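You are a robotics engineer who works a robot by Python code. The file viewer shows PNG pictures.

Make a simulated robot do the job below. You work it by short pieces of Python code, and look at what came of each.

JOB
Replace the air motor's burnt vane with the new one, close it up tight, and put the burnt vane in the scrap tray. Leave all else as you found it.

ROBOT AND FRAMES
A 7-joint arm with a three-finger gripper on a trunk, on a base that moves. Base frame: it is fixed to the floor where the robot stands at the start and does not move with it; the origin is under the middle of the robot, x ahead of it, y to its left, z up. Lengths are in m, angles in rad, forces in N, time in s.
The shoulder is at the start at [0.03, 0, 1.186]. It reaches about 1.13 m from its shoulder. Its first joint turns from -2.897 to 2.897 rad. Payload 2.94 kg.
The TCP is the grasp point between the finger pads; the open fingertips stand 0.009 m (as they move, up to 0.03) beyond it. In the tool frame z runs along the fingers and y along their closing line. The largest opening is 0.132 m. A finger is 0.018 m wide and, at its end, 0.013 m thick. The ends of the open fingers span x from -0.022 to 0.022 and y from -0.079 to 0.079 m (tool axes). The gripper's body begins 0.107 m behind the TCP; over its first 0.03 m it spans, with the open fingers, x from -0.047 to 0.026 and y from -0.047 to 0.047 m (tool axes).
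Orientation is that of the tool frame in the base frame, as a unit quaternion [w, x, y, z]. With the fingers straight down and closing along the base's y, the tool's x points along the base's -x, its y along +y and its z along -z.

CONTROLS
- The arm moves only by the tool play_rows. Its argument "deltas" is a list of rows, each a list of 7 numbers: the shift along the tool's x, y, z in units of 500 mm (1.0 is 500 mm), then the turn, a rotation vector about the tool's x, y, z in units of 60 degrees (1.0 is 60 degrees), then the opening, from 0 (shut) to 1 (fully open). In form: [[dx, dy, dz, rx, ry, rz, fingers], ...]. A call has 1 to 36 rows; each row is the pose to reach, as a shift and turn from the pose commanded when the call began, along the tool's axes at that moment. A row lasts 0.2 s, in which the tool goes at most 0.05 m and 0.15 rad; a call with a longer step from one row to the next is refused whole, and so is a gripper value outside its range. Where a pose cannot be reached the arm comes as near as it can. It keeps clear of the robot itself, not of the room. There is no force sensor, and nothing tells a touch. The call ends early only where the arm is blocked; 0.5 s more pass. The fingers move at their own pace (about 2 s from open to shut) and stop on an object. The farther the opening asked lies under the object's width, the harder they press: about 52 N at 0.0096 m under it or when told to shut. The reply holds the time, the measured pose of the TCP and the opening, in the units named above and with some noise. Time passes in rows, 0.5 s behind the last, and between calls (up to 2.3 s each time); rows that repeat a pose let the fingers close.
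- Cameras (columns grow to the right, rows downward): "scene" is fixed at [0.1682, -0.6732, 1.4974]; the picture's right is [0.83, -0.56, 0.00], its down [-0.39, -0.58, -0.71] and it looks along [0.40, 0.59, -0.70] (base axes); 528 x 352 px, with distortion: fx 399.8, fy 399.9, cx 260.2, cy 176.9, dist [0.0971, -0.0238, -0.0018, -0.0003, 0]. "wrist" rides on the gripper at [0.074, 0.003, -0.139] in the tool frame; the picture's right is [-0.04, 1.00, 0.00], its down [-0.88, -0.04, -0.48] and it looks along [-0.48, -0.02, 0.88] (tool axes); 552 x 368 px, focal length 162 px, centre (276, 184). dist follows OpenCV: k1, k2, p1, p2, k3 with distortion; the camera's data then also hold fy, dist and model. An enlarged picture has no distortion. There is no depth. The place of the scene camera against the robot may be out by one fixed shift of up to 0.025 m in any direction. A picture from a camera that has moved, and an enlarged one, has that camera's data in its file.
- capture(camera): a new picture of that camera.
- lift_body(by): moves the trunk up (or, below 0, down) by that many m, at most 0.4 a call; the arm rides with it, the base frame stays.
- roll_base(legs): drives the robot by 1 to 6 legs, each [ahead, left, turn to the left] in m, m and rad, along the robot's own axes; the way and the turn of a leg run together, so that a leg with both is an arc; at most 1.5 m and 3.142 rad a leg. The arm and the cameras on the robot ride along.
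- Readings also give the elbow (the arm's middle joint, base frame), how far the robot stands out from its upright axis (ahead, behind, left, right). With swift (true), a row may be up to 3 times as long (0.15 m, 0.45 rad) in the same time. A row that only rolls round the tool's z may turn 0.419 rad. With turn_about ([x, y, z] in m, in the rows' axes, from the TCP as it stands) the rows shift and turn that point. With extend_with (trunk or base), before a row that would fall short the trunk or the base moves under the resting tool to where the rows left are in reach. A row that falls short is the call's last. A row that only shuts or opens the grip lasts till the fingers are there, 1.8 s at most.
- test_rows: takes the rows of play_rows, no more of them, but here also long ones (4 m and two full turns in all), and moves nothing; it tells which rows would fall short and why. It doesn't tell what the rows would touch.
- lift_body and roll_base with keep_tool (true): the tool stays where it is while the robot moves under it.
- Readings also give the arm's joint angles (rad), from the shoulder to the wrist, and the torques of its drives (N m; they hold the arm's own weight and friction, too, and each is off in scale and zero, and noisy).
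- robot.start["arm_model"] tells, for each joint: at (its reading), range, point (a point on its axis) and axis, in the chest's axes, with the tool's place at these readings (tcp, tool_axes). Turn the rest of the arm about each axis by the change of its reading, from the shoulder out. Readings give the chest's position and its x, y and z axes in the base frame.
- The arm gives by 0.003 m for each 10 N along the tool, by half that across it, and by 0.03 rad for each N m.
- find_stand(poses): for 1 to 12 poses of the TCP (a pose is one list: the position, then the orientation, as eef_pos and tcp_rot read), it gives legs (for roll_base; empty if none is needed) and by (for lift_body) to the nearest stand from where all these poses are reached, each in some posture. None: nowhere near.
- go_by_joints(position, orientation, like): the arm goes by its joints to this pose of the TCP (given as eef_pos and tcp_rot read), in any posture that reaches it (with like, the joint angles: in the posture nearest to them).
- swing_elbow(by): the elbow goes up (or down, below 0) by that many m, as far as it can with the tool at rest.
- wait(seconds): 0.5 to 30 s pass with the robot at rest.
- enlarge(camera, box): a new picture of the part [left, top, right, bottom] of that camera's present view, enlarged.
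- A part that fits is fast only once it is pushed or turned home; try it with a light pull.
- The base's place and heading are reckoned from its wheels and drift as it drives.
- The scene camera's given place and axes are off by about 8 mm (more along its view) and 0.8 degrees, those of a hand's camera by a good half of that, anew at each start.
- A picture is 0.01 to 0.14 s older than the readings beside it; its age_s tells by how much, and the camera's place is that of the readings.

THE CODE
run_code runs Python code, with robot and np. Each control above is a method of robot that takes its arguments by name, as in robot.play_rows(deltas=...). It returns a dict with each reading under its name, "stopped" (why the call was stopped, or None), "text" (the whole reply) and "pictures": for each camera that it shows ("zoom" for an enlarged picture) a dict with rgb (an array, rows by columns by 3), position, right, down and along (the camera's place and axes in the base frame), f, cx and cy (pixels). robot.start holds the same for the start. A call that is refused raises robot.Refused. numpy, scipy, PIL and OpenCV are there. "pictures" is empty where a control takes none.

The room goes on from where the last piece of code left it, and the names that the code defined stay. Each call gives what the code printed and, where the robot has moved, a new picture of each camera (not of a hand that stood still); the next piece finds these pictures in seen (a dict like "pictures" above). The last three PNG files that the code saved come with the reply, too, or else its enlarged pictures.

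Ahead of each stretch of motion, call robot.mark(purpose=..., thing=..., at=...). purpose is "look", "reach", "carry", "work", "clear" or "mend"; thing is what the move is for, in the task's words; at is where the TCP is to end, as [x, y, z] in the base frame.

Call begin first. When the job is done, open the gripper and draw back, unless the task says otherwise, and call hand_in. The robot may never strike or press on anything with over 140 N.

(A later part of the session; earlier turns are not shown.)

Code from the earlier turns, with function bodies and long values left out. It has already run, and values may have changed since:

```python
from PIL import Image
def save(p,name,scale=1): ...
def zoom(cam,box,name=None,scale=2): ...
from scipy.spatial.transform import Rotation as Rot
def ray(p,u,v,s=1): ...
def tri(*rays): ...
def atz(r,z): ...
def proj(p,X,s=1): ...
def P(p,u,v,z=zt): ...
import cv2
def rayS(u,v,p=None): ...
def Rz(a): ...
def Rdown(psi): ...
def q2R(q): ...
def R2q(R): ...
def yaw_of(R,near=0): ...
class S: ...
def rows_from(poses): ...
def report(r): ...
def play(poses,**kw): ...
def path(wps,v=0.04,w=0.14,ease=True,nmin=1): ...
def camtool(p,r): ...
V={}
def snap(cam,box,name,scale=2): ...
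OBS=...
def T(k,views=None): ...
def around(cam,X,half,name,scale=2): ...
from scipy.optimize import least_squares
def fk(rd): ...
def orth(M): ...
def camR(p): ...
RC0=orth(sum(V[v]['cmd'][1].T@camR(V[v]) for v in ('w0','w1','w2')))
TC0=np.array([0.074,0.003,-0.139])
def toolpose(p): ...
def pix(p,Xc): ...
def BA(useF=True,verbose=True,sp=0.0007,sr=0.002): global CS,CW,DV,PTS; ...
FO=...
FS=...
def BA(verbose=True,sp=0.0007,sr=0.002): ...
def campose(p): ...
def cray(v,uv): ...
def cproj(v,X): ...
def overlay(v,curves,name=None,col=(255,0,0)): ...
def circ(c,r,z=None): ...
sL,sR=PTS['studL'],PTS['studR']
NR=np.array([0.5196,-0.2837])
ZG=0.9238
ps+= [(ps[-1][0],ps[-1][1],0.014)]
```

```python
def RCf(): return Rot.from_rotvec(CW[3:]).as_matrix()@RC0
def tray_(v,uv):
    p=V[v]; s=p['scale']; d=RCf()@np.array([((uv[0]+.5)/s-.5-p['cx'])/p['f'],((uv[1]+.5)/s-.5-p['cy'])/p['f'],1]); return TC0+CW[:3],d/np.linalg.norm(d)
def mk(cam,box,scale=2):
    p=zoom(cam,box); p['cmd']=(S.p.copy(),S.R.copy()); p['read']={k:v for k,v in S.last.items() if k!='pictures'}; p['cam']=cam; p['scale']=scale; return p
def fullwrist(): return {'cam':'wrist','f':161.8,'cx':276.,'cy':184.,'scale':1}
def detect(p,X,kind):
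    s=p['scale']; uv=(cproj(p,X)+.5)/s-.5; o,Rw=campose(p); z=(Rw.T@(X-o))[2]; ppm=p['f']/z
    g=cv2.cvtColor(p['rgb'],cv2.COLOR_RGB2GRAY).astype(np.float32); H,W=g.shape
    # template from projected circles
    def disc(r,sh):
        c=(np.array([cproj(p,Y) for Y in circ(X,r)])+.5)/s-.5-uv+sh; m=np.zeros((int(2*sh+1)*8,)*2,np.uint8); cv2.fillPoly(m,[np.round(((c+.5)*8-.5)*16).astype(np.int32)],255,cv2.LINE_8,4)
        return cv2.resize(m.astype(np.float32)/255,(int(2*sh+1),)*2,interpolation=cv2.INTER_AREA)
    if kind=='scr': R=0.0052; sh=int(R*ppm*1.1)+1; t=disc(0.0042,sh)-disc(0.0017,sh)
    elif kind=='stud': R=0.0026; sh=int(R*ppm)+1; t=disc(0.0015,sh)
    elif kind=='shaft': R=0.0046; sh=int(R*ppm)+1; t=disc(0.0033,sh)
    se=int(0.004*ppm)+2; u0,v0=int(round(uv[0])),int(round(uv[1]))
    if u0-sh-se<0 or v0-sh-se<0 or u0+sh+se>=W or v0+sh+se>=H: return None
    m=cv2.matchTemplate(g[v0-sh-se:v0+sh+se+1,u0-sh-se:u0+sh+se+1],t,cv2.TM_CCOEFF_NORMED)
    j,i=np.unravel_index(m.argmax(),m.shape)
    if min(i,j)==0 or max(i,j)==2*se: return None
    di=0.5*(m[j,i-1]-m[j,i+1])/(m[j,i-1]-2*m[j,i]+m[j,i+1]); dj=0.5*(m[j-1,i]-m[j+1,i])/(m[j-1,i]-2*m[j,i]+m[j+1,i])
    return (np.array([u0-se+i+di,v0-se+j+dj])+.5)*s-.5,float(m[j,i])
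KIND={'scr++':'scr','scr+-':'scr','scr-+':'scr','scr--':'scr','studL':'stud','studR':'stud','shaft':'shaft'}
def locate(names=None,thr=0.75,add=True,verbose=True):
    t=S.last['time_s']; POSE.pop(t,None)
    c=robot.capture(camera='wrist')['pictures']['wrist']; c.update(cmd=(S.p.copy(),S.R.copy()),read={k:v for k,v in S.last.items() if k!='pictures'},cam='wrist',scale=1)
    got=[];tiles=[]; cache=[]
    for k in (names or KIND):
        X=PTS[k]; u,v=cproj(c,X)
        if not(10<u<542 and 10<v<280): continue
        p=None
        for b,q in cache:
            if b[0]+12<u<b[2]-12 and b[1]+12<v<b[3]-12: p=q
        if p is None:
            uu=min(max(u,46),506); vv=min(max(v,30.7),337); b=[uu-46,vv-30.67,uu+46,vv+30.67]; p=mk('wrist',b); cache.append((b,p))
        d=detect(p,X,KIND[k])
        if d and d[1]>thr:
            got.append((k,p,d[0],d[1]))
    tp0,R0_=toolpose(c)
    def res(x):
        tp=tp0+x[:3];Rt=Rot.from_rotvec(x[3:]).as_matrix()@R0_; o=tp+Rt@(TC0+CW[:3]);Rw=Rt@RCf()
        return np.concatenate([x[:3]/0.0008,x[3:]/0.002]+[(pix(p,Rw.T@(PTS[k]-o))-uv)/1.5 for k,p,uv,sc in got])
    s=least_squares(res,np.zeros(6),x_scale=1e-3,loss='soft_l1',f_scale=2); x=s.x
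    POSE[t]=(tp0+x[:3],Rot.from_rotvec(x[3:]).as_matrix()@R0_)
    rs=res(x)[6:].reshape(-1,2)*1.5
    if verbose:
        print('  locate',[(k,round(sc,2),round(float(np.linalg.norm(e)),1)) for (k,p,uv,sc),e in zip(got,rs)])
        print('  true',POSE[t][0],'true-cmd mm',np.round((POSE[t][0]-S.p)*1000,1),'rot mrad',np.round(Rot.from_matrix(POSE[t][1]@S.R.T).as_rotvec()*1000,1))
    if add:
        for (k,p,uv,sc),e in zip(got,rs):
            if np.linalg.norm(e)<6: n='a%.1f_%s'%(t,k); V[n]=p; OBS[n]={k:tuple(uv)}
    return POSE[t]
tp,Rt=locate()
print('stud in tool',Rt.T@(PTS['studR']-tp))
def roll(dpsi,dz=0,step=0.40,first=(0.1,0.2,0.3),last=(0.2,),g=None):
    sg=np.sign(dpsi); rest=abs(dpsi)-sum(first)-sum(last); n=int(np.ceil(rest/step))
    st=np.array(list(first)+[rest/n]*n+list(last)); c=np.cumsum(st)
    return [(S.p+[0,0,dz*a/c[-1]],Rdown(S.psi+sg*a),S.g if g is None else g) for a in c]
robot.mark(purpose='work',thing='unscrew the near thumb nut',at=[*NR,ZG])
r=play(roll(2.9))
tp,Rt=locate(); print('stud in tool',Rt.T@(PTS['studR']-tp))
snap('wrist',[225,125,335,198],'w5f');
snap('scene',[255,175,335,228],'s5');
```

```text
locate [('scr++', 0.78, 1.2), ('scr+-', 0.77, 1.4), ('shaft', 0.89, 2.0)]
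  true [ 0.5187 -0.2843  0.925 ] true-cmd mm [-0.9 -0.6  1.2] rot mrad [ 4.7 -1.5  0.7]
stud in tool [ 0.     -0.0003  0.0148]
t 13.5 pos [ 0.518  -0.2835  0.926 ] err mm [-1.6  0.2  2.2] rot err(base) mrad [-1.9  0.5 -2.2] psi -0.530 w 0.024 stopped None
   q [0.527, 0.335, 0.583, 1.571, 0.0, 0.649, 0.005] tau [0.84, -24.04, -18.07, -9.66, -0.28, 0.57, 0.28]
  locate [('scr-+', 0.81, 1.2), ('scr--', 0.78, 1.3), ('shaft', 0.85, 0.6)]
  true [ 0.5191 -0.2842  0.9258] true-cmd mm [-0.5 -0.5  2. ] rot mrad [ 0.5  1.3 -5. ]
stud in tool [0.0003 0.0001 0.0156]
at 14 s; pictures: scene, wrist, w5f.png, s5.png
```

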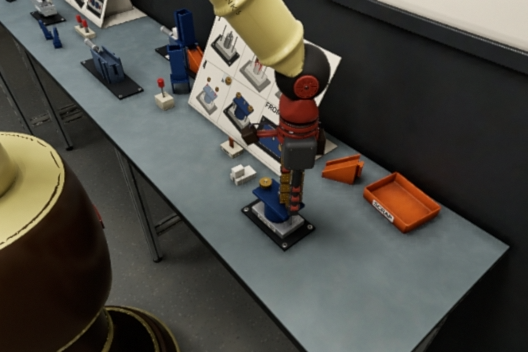

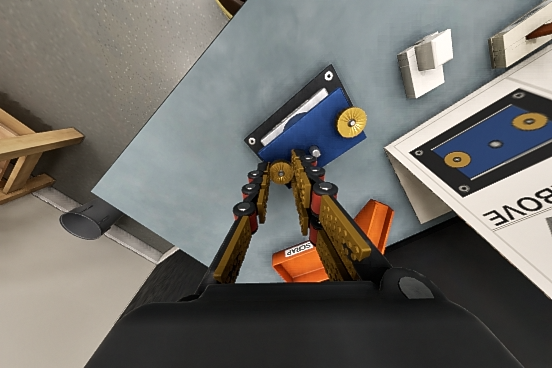

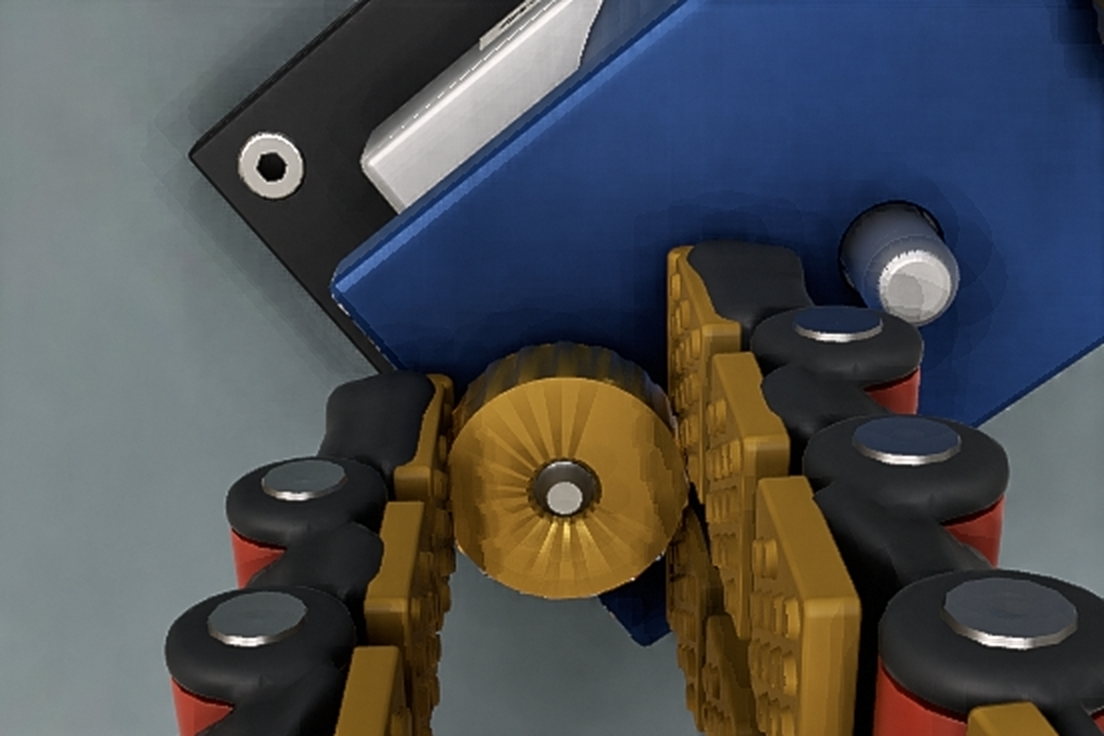

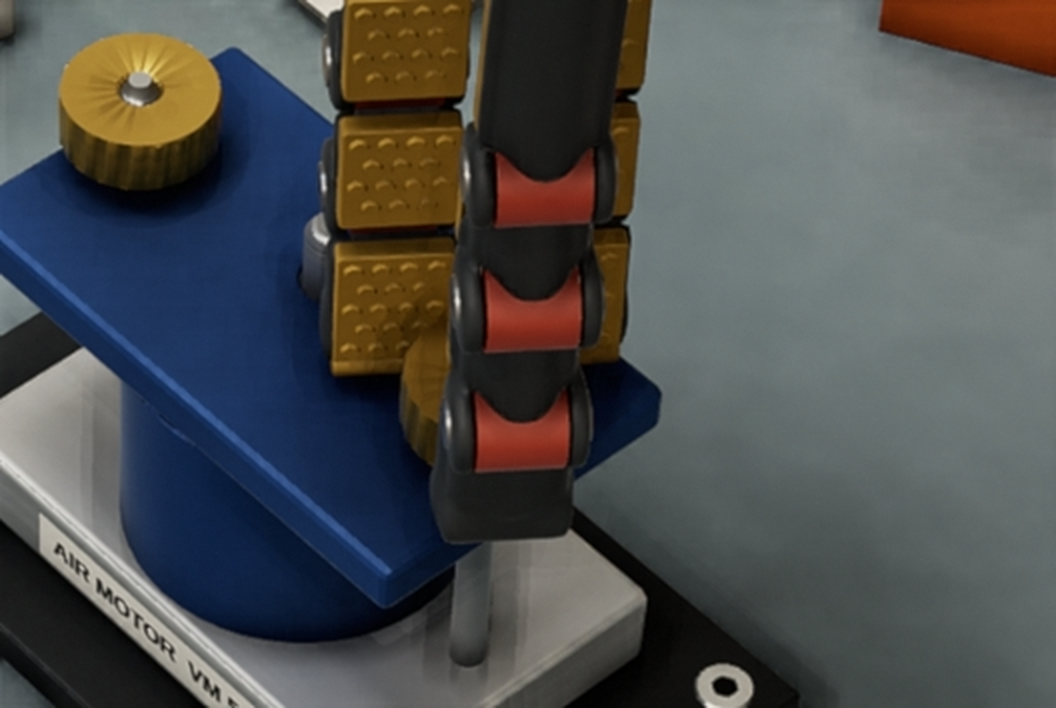

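```python
TURN={'R':2.9,'L':0}
ps=roll(2.9,dz=0.0017,first=(0.2,))
try:
    r=play(ps)
except robot.Refused as e:
    print('refused',e)
else:
    TURN['R']+=2.9
    tp,Rt=locate(); print('stud in tool',Rt.T@(PTS['studR']-tp))
    snap('wrist',[225,125,335,198],'w6f');
    snap('scene',[255,175,335,228],'s6');
```

```text
t 15.7 pos [ 0.5185 -0.2839  0.9261] err mm [-1.1 -0.2  0.6] rot err(base) mrad [ 1.9 -0.8  2.8] psi 2.370 w 0.024 stopped None
   q [0.529, 0.33, 0.586, 1.571, 0.005, 0.648, -2.906] tau [1.44, -25.85, -19.62, -10.14, -0.16, 0.91, 0.11]
  locate [('scr--', 0.84, 4.2), ('studR', 0.76, 2.0)]
  true [ 0.5185 -0.284   0.9255] true-cmd mm [-1.1 -0.3  0. ] rot mrad [1.7 4.5 0.2]
stud in tool [ 0.0002 -0.0003  0.0153]
at 16 s; pictures: scene, wrist, w6f.png, s6.png
```

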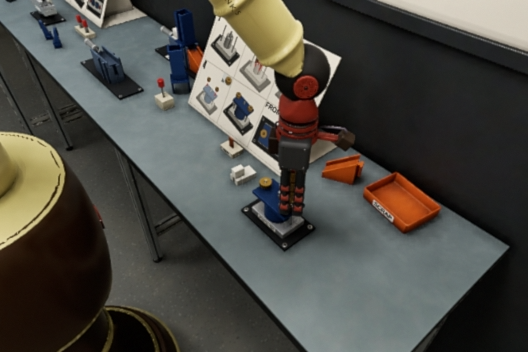

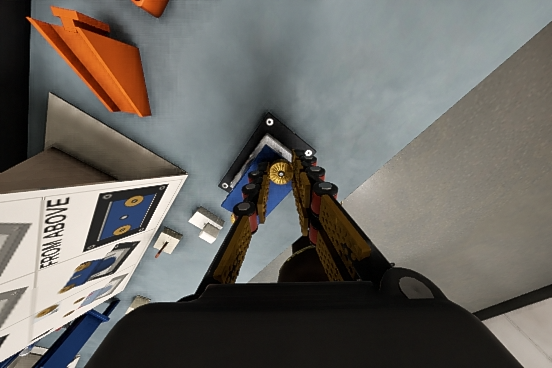

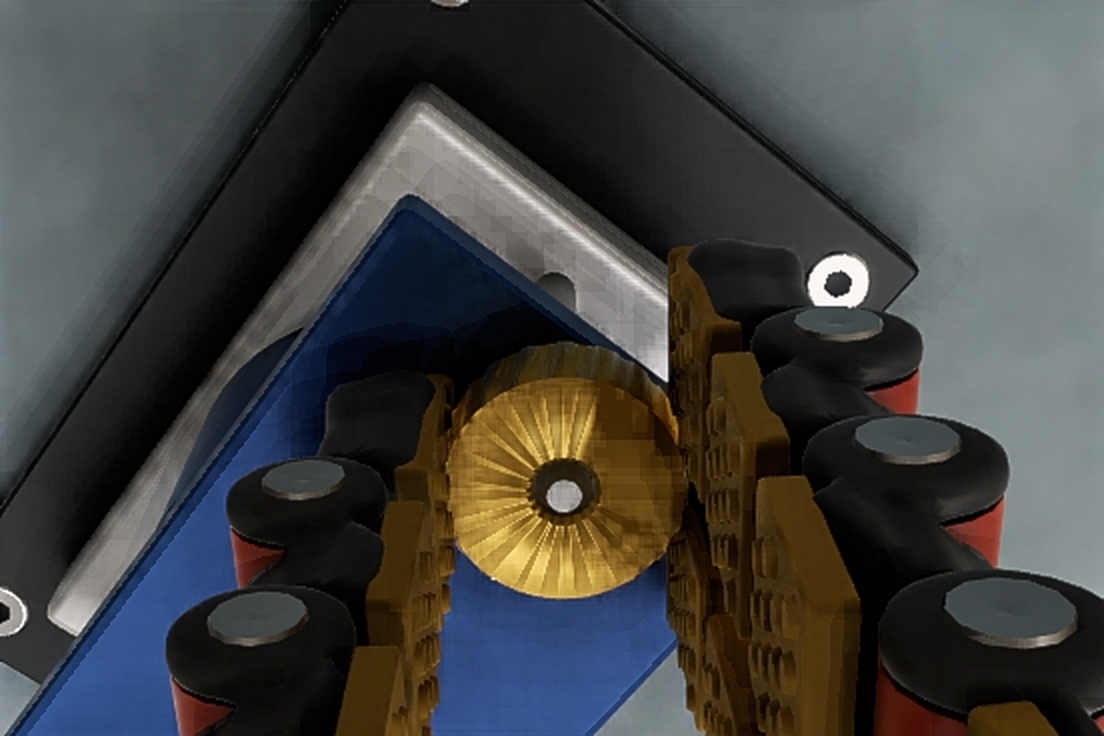

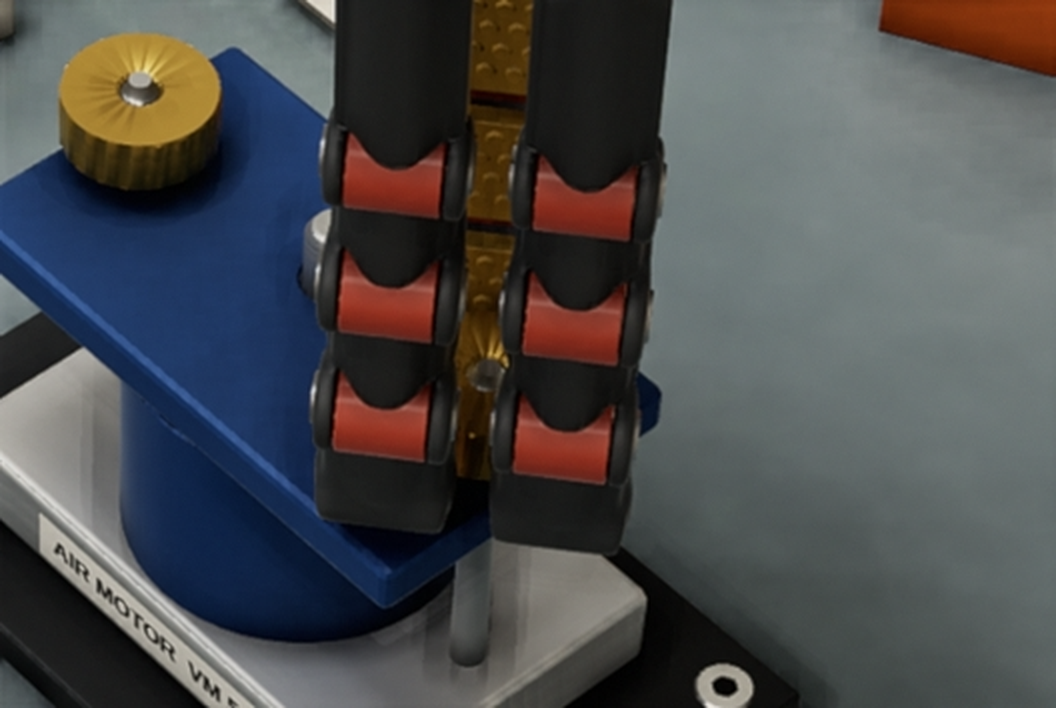

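```python
def studoff(v):
    # stud tip as seen in the hand picture: depth along the tool, if on the tool's axis
    p=V[v]; tp,Rt=POSE[p['read']['time_s']]
    d=detect(p,PTS['studR' if tp[1]<-0.244 else 'studL'],'stud'); return d
r=play([(S.p+[0,0,0.0025],S.R,S.g)])
tp,Rt=locate(); print('stud in tool',Rt.T@(PTS['studR']-tp))
snap('wrist',[225,125,335,198],'w7f');
for v in ('w4f','w5f','w6f','w7f'): print(v,studoff(v))
```

```text
t 16.1 pos [ 0.5185 -0.2839  0.9261] err mm [-1.1 -0.2 -1.9] rot err(base) mrad [ 3.7 -1.5  2.8] psi 2.370 w 0.024 stopped None
   q [0.529, 0.328, 0.586, 1.573, 0.007, 0.648, -2.908] tau [1.09, -28.05, -21.61, -10.91, -0.18, 1.05, 0.24]
  locate [('scr--', 0.82, 0.4)]
  true [ 0.5185 -0.284   0.927 ] true-cmd mm [-1.1 -0.3 -1. ] rot mrad [1.  0.5 1.8]
stud in tool [ 0.0002 -0.0003  0.0168]
w4f (array([564.676 , 496.7513]), 0.7293344736099243)
w5f (array([564.2715, 495.1124]), 0.7290968298912048)
w6f (array([565.2366, 494.8642]), 0.7685441970825195)
w7f (array([563.6693, 497.5069]), 0.7558479905128479)
at 16 s; pictures: scene, wrist, w7f.png
```

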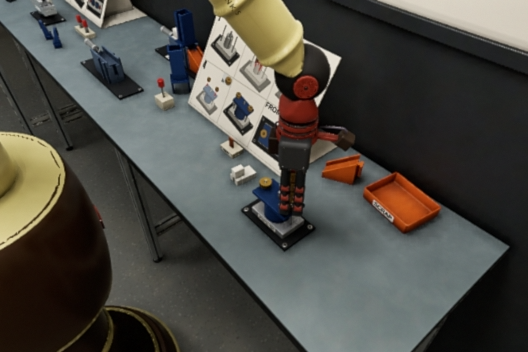

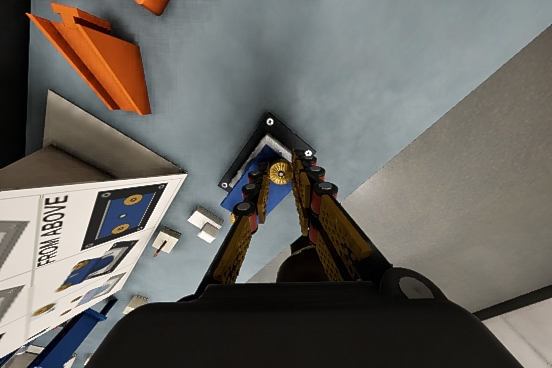

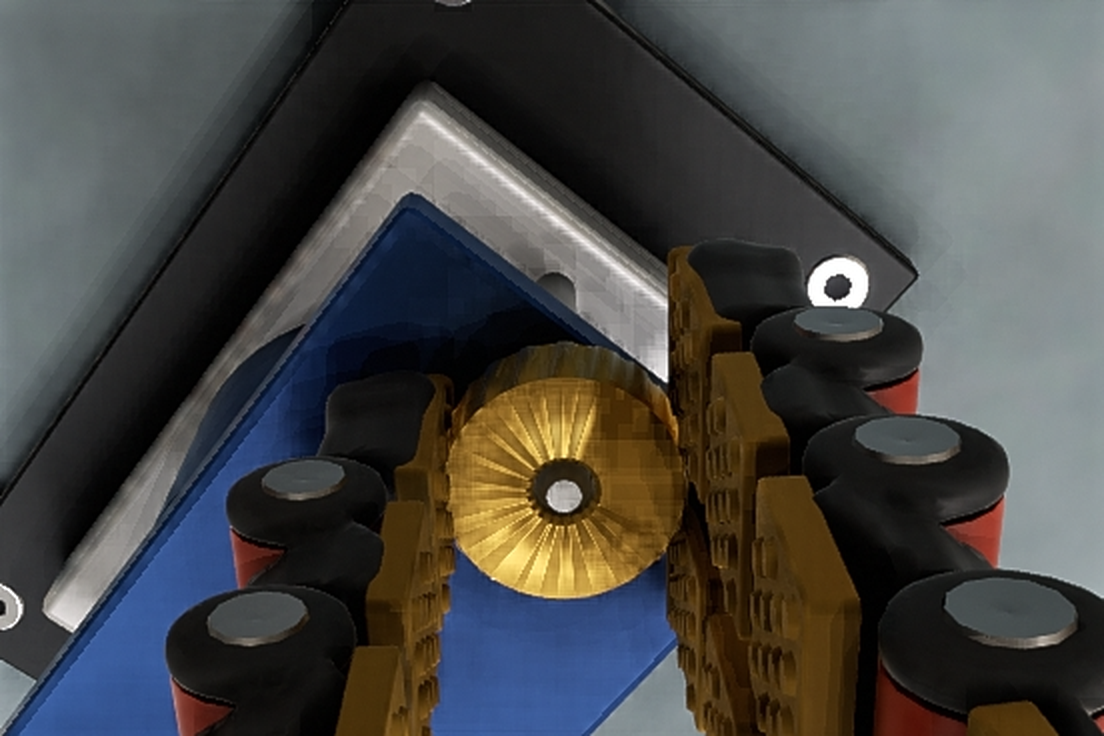

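```python
def rewind(psi_to,z_to,zhi,gopen=0.033,gclose=0.014,xy=None):
    """open, rise over the shaft while rolling back, come down, close"""
    xy=S.p[:2] if xy is None else np.array(xy)
    d=psi_to-S.psi; sg=np.sign(d); out=[(S.p.copy(),S.R,gopen)]
    a=S.psi+sg*0.14; out.append((np.array([*S.p[:2],zhi]),Rdown(a),gopen))
    rest=abs(d)-0.28; n=int(np.ceil(rest/0.41))
    for i in range(n): out.append((np.array([*S.p[:2],zhi]),Rdown(a+sg*rest*(i+1)/n),gopen))
    out.append((np.array([*xy,z_to]),Rdown(psi_to),gopen))
    if gclose is not None: out.append((np.array([*xy,z_to]),Rdown(psi_to),gclose))
    return out
ps=rewind(-3.43,ZG+0.0008,0.935)
print(len(ps),robot.test_rows(deltas=rows_from(ps))['text'])
print(np.round(rows_from(ps),3))
```

```text
18 every row is in reach
[[ 0.     0.     0.     0.     0.     0.     0.25 ]
 [ 0.     0.    -0.014  0.     0.     0.134  0.25 ]
 [ 0.     0.    -0.014  0.     0.     0.51   0.25 ]
 [ 0.     0.    -0.014  0.     0.     0.887  0.25 ]
 [ 0.     0.    -0.014  0.     0.     1.263  0.25 ]
 [ 0.     0.    -0.014  0.     0.     1.64   0.25 ]
 [ 0.     0.    -0.014  0.     0.     2.016  0.25 ]
 [ 0.     0.    -0.014  0.     0.     2.393  0.25 ]
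 [ 0.     0.    -0.014  0.     0.     2.769  0.25 ]
 [ 0.     0.    -0.014  0.     0.     3.146  0.25 ]
 [ 0.     0.    -0.014  0.     0.     3.522  0.25 ]
 [ 0.     0.    -0.014  0.     0.     3.899  0.25 ]
 [ 0.     0.    -0.014  0.     0.     4.275  0.25 ]
 [ 0.     0.    -0.014 -0.    -0.     4.652  0.25 ]
 [ 0.     0.    -0.014 -0.    -0.     5.028  0.25 ]
 [ 0.     0.    -0.014 -0.    -0.     5.405  0.25 ]
 [ 0.     0.     0.007 -0.    -0.     5.539  0.25 ]
 [ 0.     0.     0.007 -0.    -0.     5.539  0.106]]
at 16 s; pictures: scene, wrist
```

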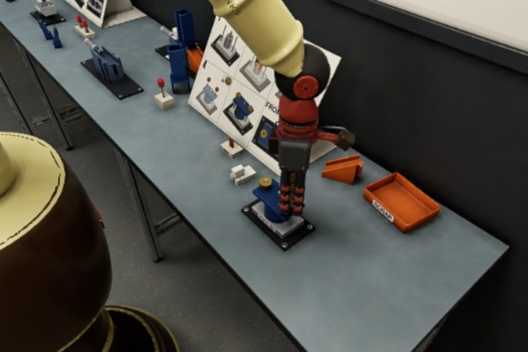

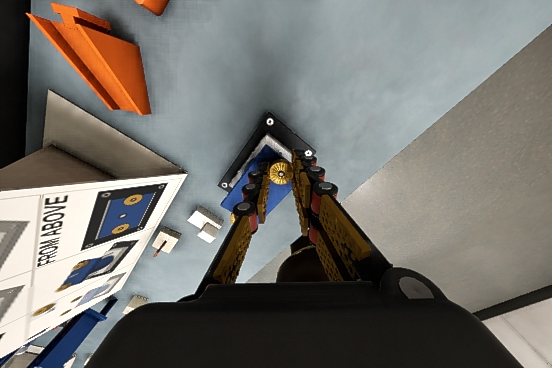

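```python
robot.mark(purpose='work',thing='unscrew the near thumb nut',at=[*NR,ZG+0.004])
r=play(rewind(-3.43,ZG+0.0010,0.935))
snap('wrist',[225,125,335,198],'w8f');
if abs(r['gripper_width']-0.024)<0.002:
    r=play(roll(5.8,dz=0.0040,first=(0.2,))); TURN['R']+=5.8
    tp,Rt=locate(); print('stud in tool',Rt.T@(PTS['studR']-tp))
    snap('wrist',[225,125,335,198],'w9f');
```

```text
t 21.7 pos [ 0.5199 -0.2828  0.9257] err mm [0.3 0.9 0.9] rot err(base) mrad [ 1.4 -4.2 -4.7] psi -3.430 w 0.0245 stopped None
   q [0.529, 0.33, 0.595, 1.566, 0.005, 0.646, 2.901] tau [2.47, -26.79, -21.46, -12.45, -0.53, 0.01, 0.17]
t 25.3 pos [ 0.5201 -0.2842  0.9258] err mm [ 0.5 -0.5 -3. ] rot err(base) mrad [0.8 1.9 2.8] psi 2.370 w 0.024 stopped None
   q [0.527, 0.323, 0.599, 1.564, 0.003, 0.649, -2.902] tau [1.34, -30.82, -24.08, -12.43, -0.08, 0.75, 0.22]
  locate [('scr--', 0.8, 4.6), ('studR', 0.78, 2.7)]
  true [ 0.5201 -0.2838  0.926 ] true-cmd mm [ 0.5 -0.1 -2.8] rot mrad [0.2 6.8 0.9]
stud in tool [-0.0007  0.0008  0.0157]
at 25 s; pictures: scene, wrist, w8f.png, w9f.png
```

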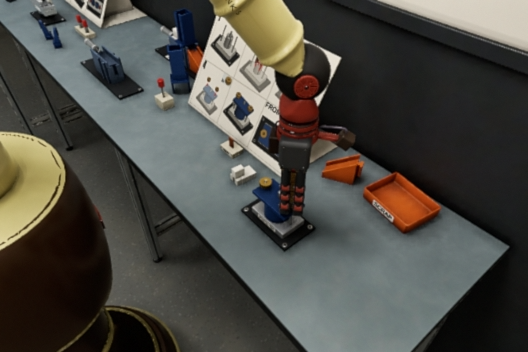

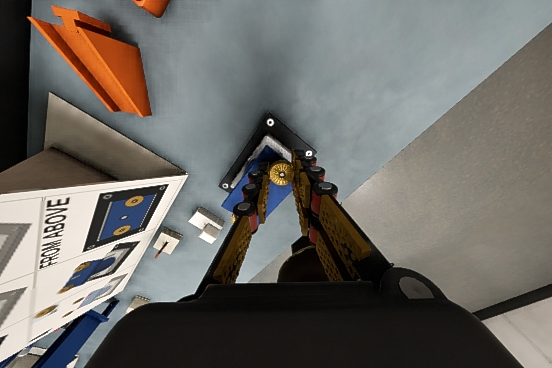

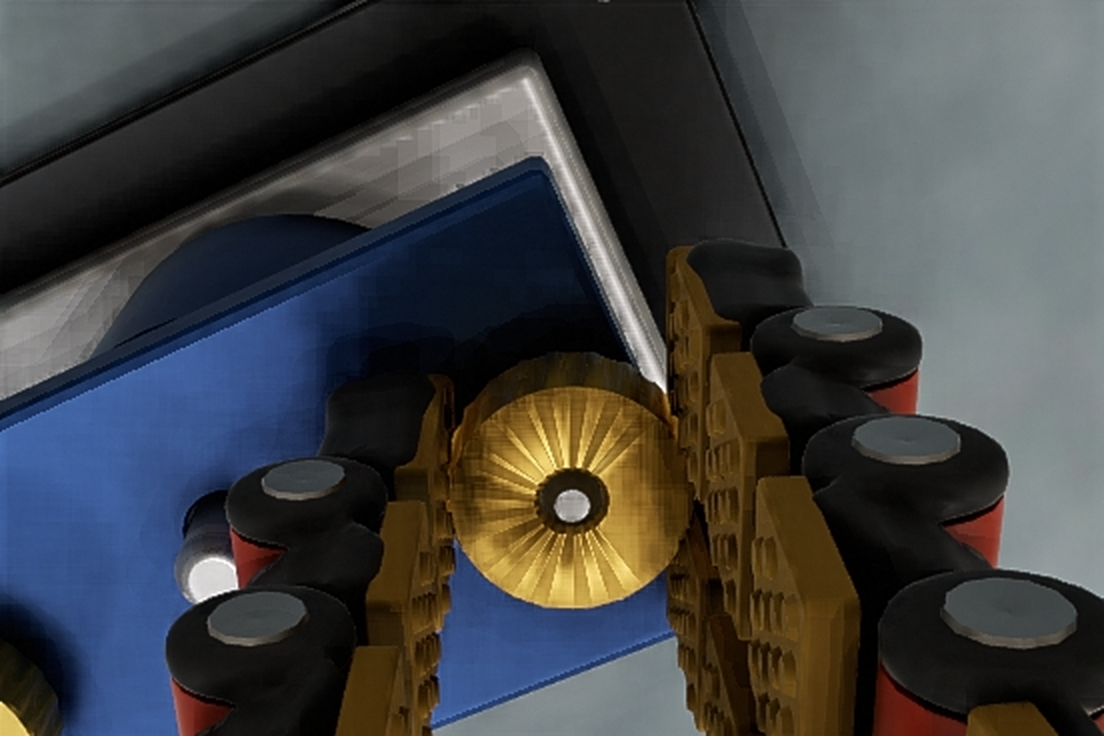

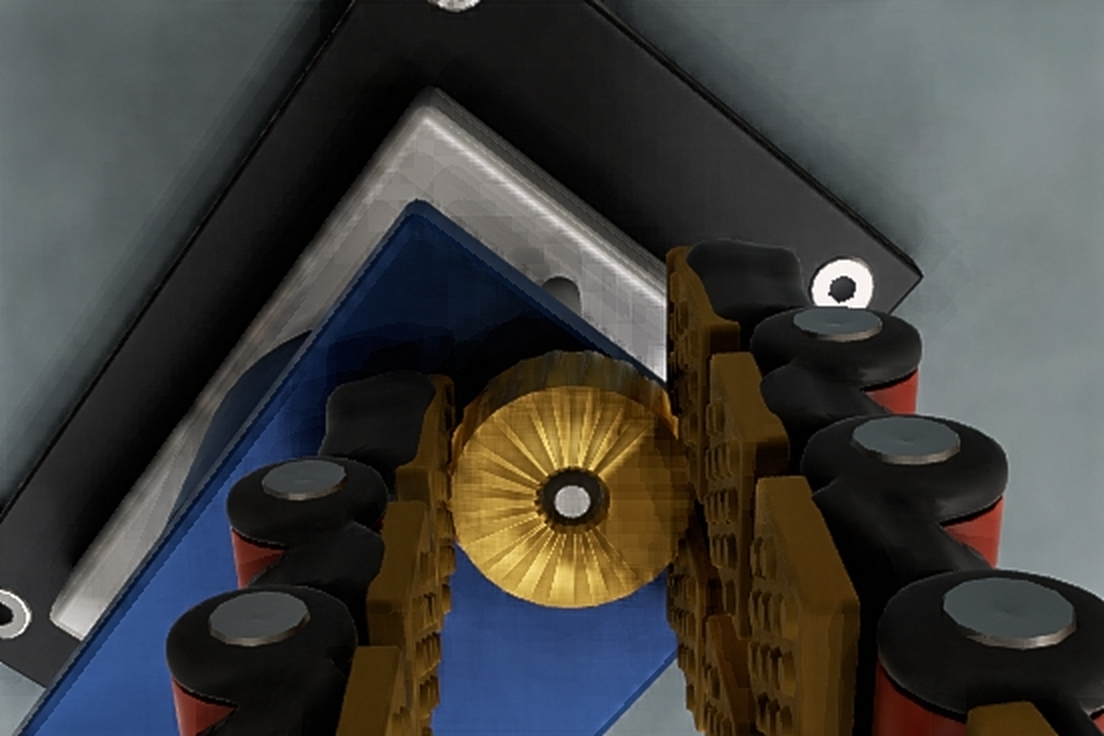

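```python
NR=np.array([0.5191,-0.2839])
def stroke_off(n,xy,tag):
    z=ZG+0.0005+TURN[n]/(2*np.pi)*0.001
    robot.mark(purpose='work',thing='unscrew the %s thumb nut'%('near' if n=='R' else 'far'),at=[*xy,z+0.004])
    r=play(rewind(S.psi-5.8,z,max(0.935,S.p[2]+0.003),xy=xy))
    snap('wrist',[245,145,315,192],tag+'a');
    if abs(r['gripper_width']-0.024)<0.002:
        r=play(roll(5.8,dz=0.0042,first=(0.2,))); TURN[n]+=5.8
        snap('wrist',[245,145,315,192],tag+'b');
    print('turns',TURN[n]/2/np.pi)
stroke_off('R',NR,'w10')
```

```text
t 30.7 pos [ 0.5193 -0.2825  0.9263] err mm [0.2 1.4 0.2] rot err(base) mrad [ 4.  -0.6 -2.7] psi -3.430 w 0.024 stopped None
   q [0.531, 0.326, 0.6, 1.557, 0.007, 0.656, 2.899] tau [2.77, -26.19, -21.22, -11.79, -0.62, 0.01, 0.25]
t 34.3 pos [ 0.5197 -0.2835  0.9271] err mm [ 0.6  0.4 -3.2] rot err(base) mrad [-0.4 -6.3  4.6] psi 2.370 w 0.024 stopped None
   q [0.531, 0.312, 0.607, 1.566, 0.007, 0.646, -2.909] tau [3.27, -31.09, -24.48, -12.1, -0.67, 1.31, 0.26]
turns 2.7692960097989787
at 34 s; pictures: scene, wrist, w10a.png, w10b.png
```

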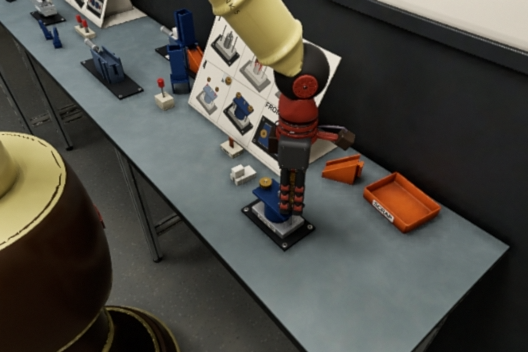

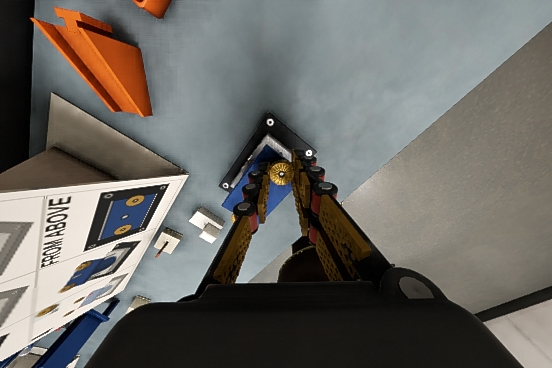

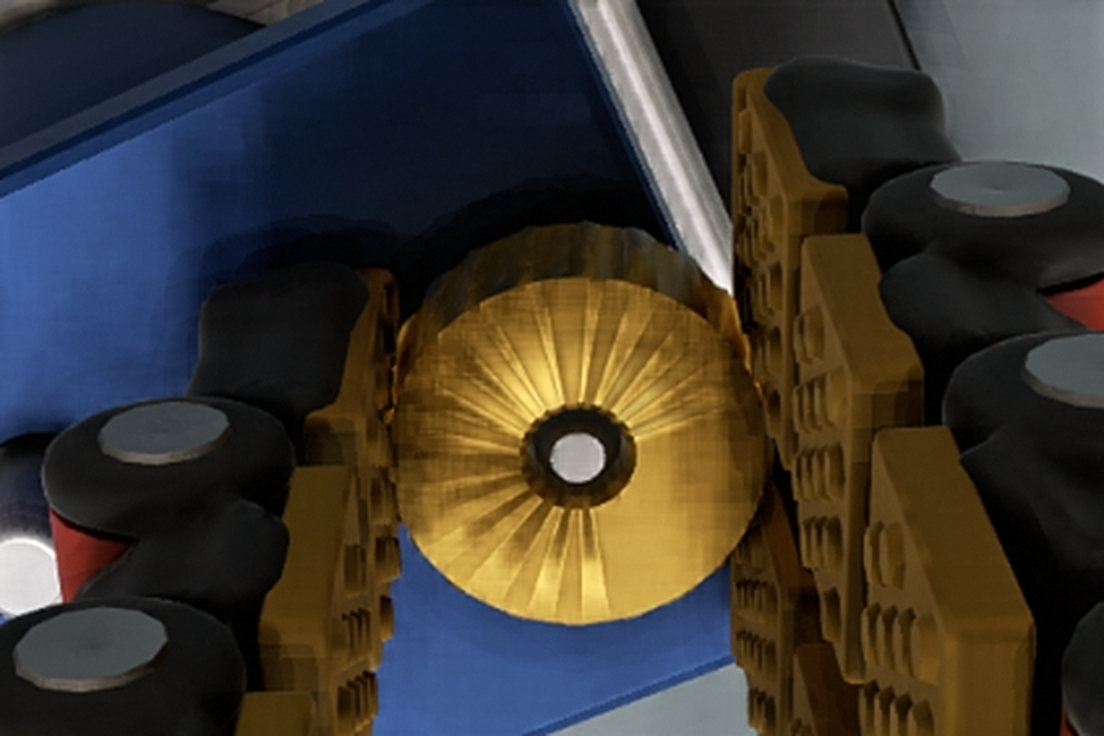

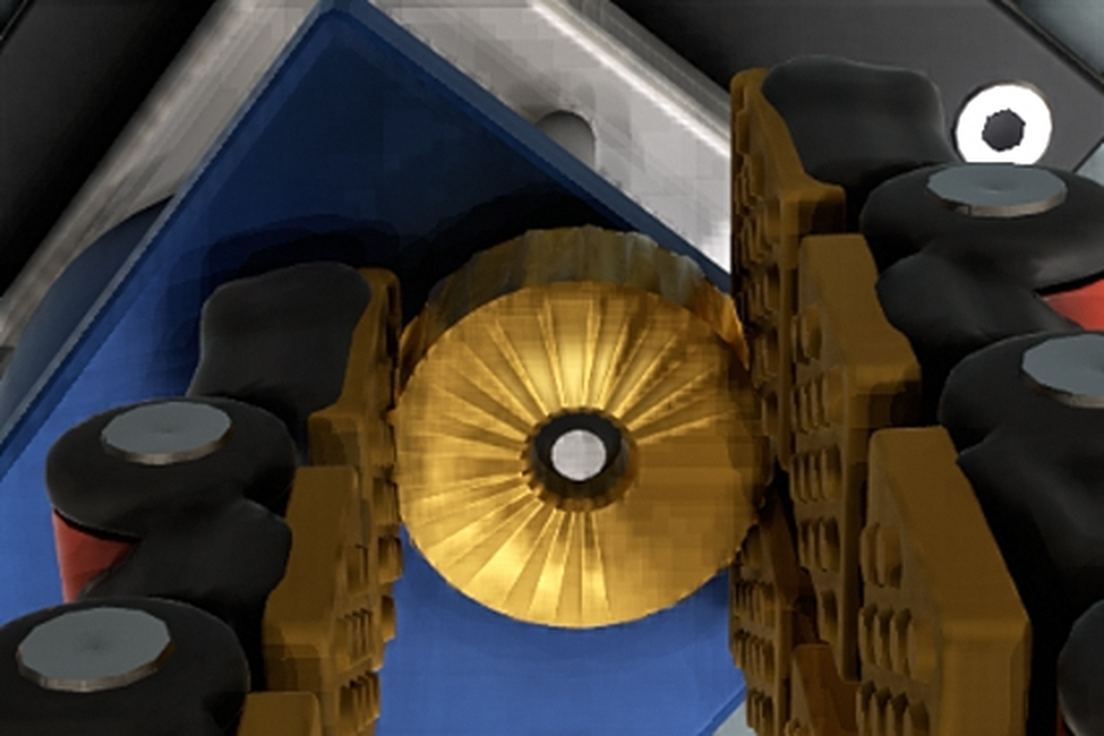

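```python
NR=np.array([0.5193,-0.2835])
stroke_off('R',NR,'w11')
```

```text
t 39.9 pos [ 0.5179 -0.2828  0.9284] err mm [-1.4  0.7  1.3] rot err(base) mrad [-0.3 -2.  -2.7] psi -3.430 w 0.024 stopped None
   q [0.531, 0.318, 0.606, 1.559, 0.007, 0.653, 2.899] tau [2.07, -26.42, -21.36, -12.24, -0.49, -0.06, 0.28]
t 43.5 pos [ 0.5189 -0.2821  0.9289] err mm [-0.4  1.4 -2.4] rot err(base) mrad [ 1.1 -2.6  2.8] psi 2.370 w 0.024 stopped None
   q [0.531, 0.314, 0.606, 1.56, 0.007, 0.656, -2.908] tau [2.54, -29.97, -23.54, -12.18, -0.6, 1.02, 0.19]
turns 3.6923946797319718
at 44 s; pictures: scene, wrist, w11a.png, w11b.png
```

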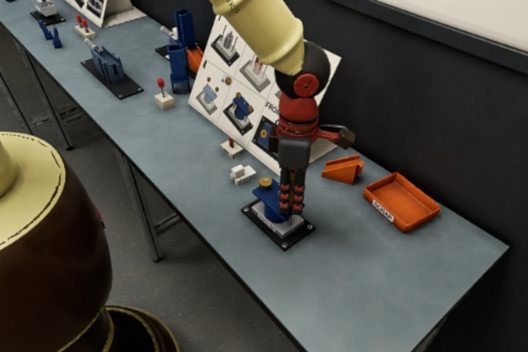

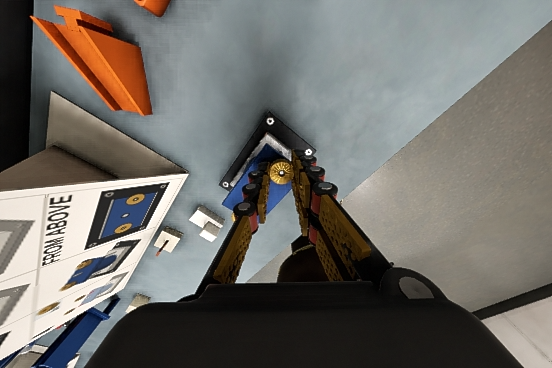

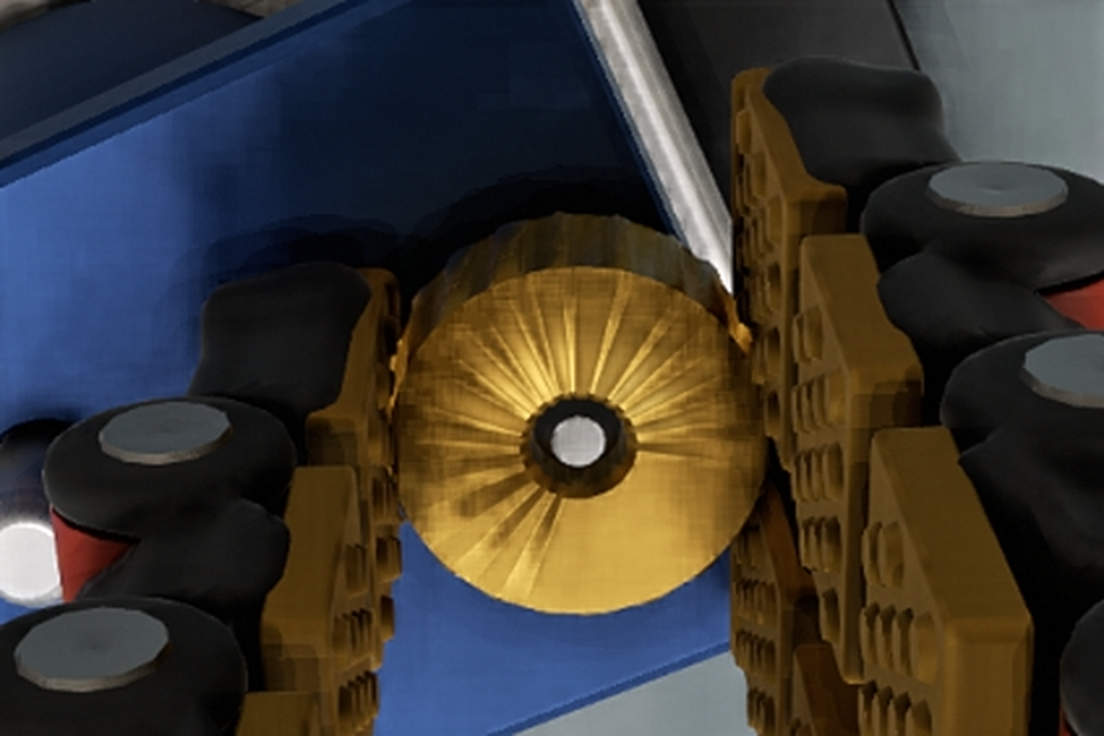

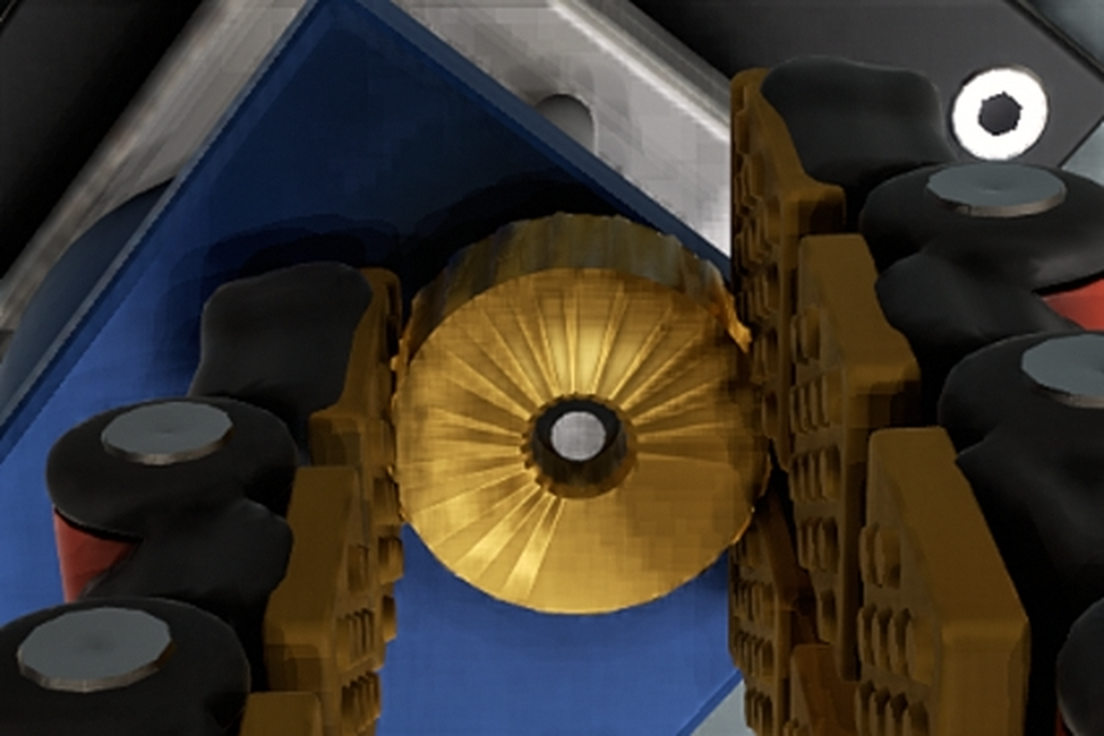

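```python
stroke_off('R',NR,'w12')
```

```text
t 48.9 pos [ 0.5186 -0.2819  0.929 ] err mm [-0.7  1.6  1. ] rot err(base) mrad [-2.6 -3.7 -0.5] psi -3.430 w 0.0242 stopped None
   q [0.527, 0.312, 0.611, 1.559, 0.002, 0.653, 2.902] tau [1.03, -26.01, -21.4, -12.28, 0.03, 0.11, 0.28]
t 52.7 pos [ 0.5193 -0.2822  0.93  ] err mm [ 0.   1.3 -2.2] rot err(base) mrad [ 3.3 -7.8  0.9] psi 2.370 w 0.024 stopped None
   q [0.531, 0.305, 0.611, 1.562, 0.012, 0.653, -2.913] tau [2.5, -30.02, -24.76, -13.0, -0.83, 1.24, 0.21]
turns 4.615493349664965
at 53 s; pictures: scene, wrist, w12a.png, w12b.png
```

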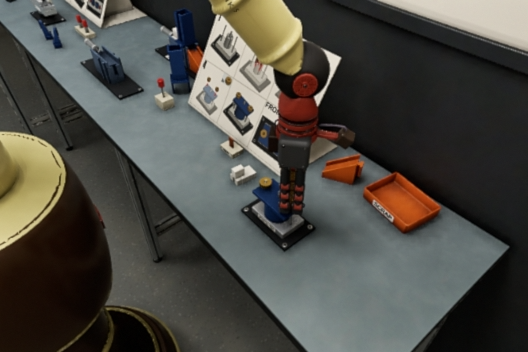

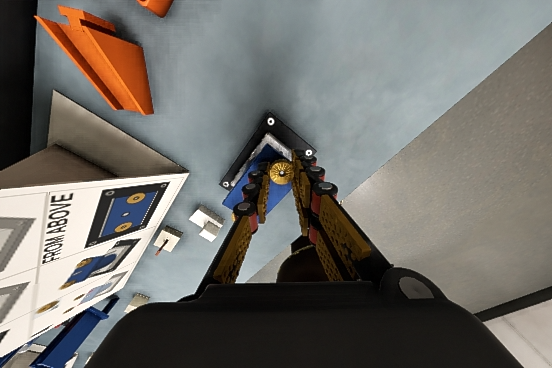

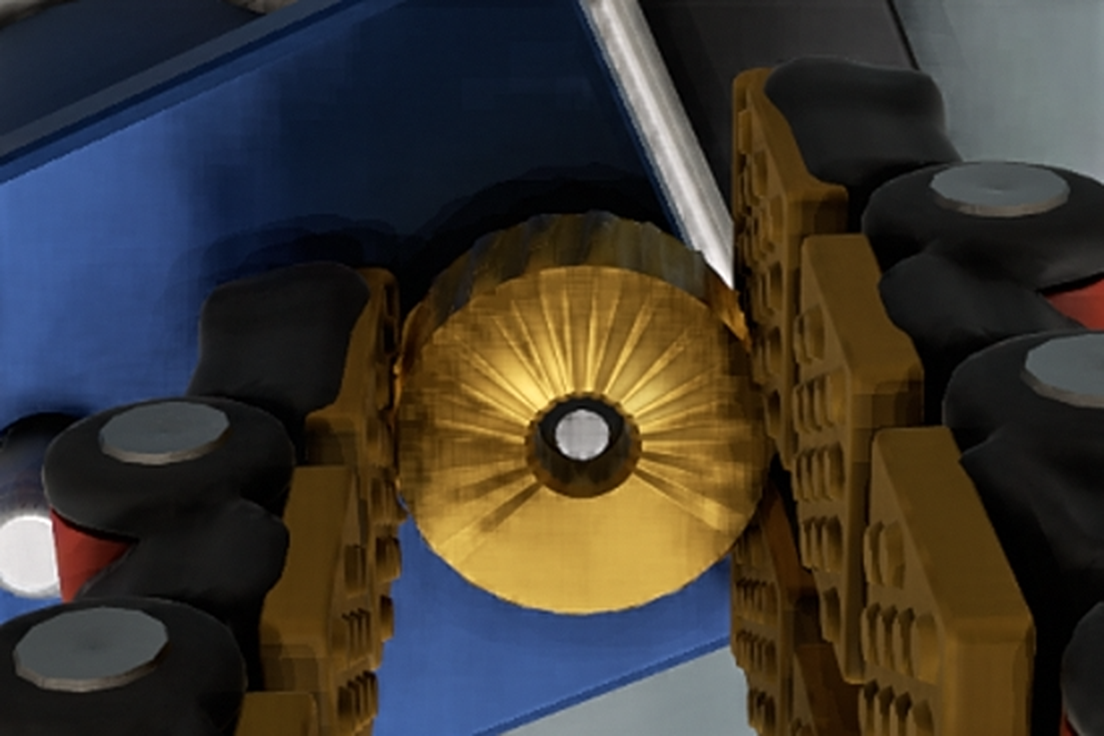

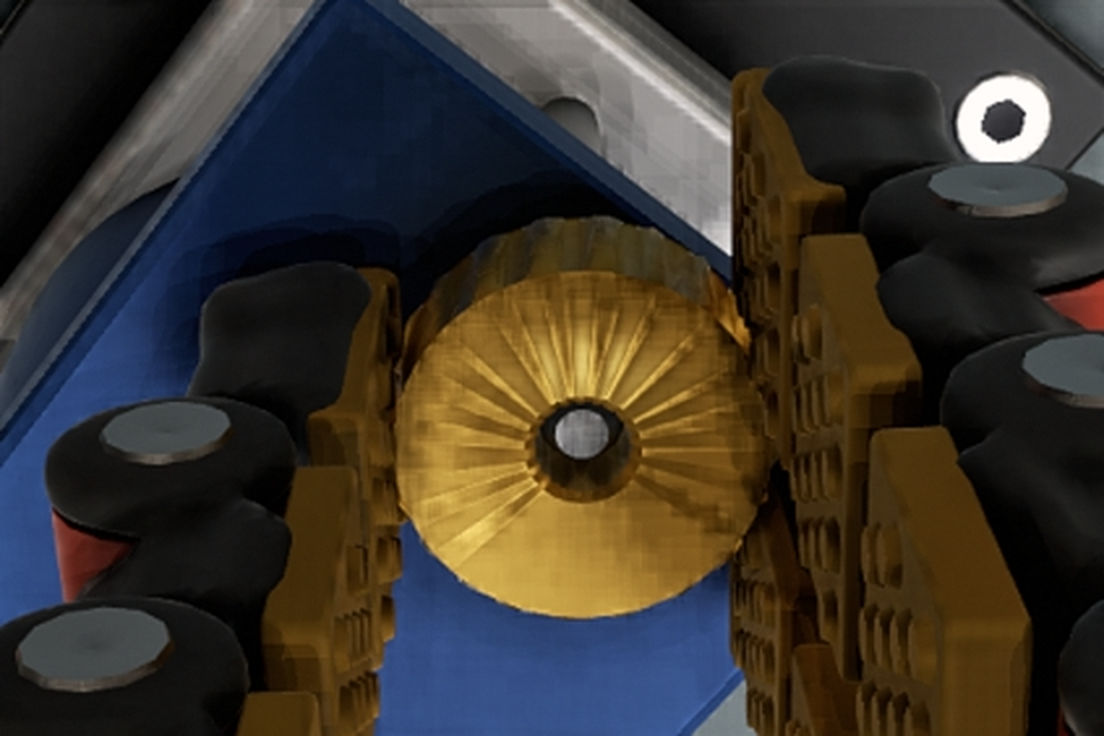

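```python
def is_free():
    r=S.last; return (r['eef_pos'][2]-S.p[2]>-0.0012) or r['joint torques'][1]>-28.3
for i in range(2):
    stroke_off('R',NR,'w13_%d'%i)
    if is_free(): print('free?'); break
```

```text
t 58.0 pos [ 0.5182 -0.2829  0.9293] err mm [-1.1  0.6  0.4] rot err(base) mrad [-2.6 -3.7 -2.7] psi -3.430 w 0.024 stopped None
   q [0.527, 0.312, 0.613, 1.555, 0.0, 0.654, 2.904] tau [-1.27, -26.25, -20.81, -11.3, 0.48, 0.25, 0.3]
t 61.6 pos [ 0.5176 -0.2844  0.9341] err mm [-1.7 -0.9  1. ] rot err(base) mrad [ 0.3 -4.5  4.6] psi 2.370 w 0.024 stopped None
   q [0.531, 0.304, 0.611, 1.557, 0.007, 0.663, -2.909] tau [0.53, -25.01, -18.97, -10.18, -0.06, 0.84, 0.18]
turns 5.538592019597957
free?
at 62 s; pictures: scene, wrist, w13_0a.png, w13_0b.png
```

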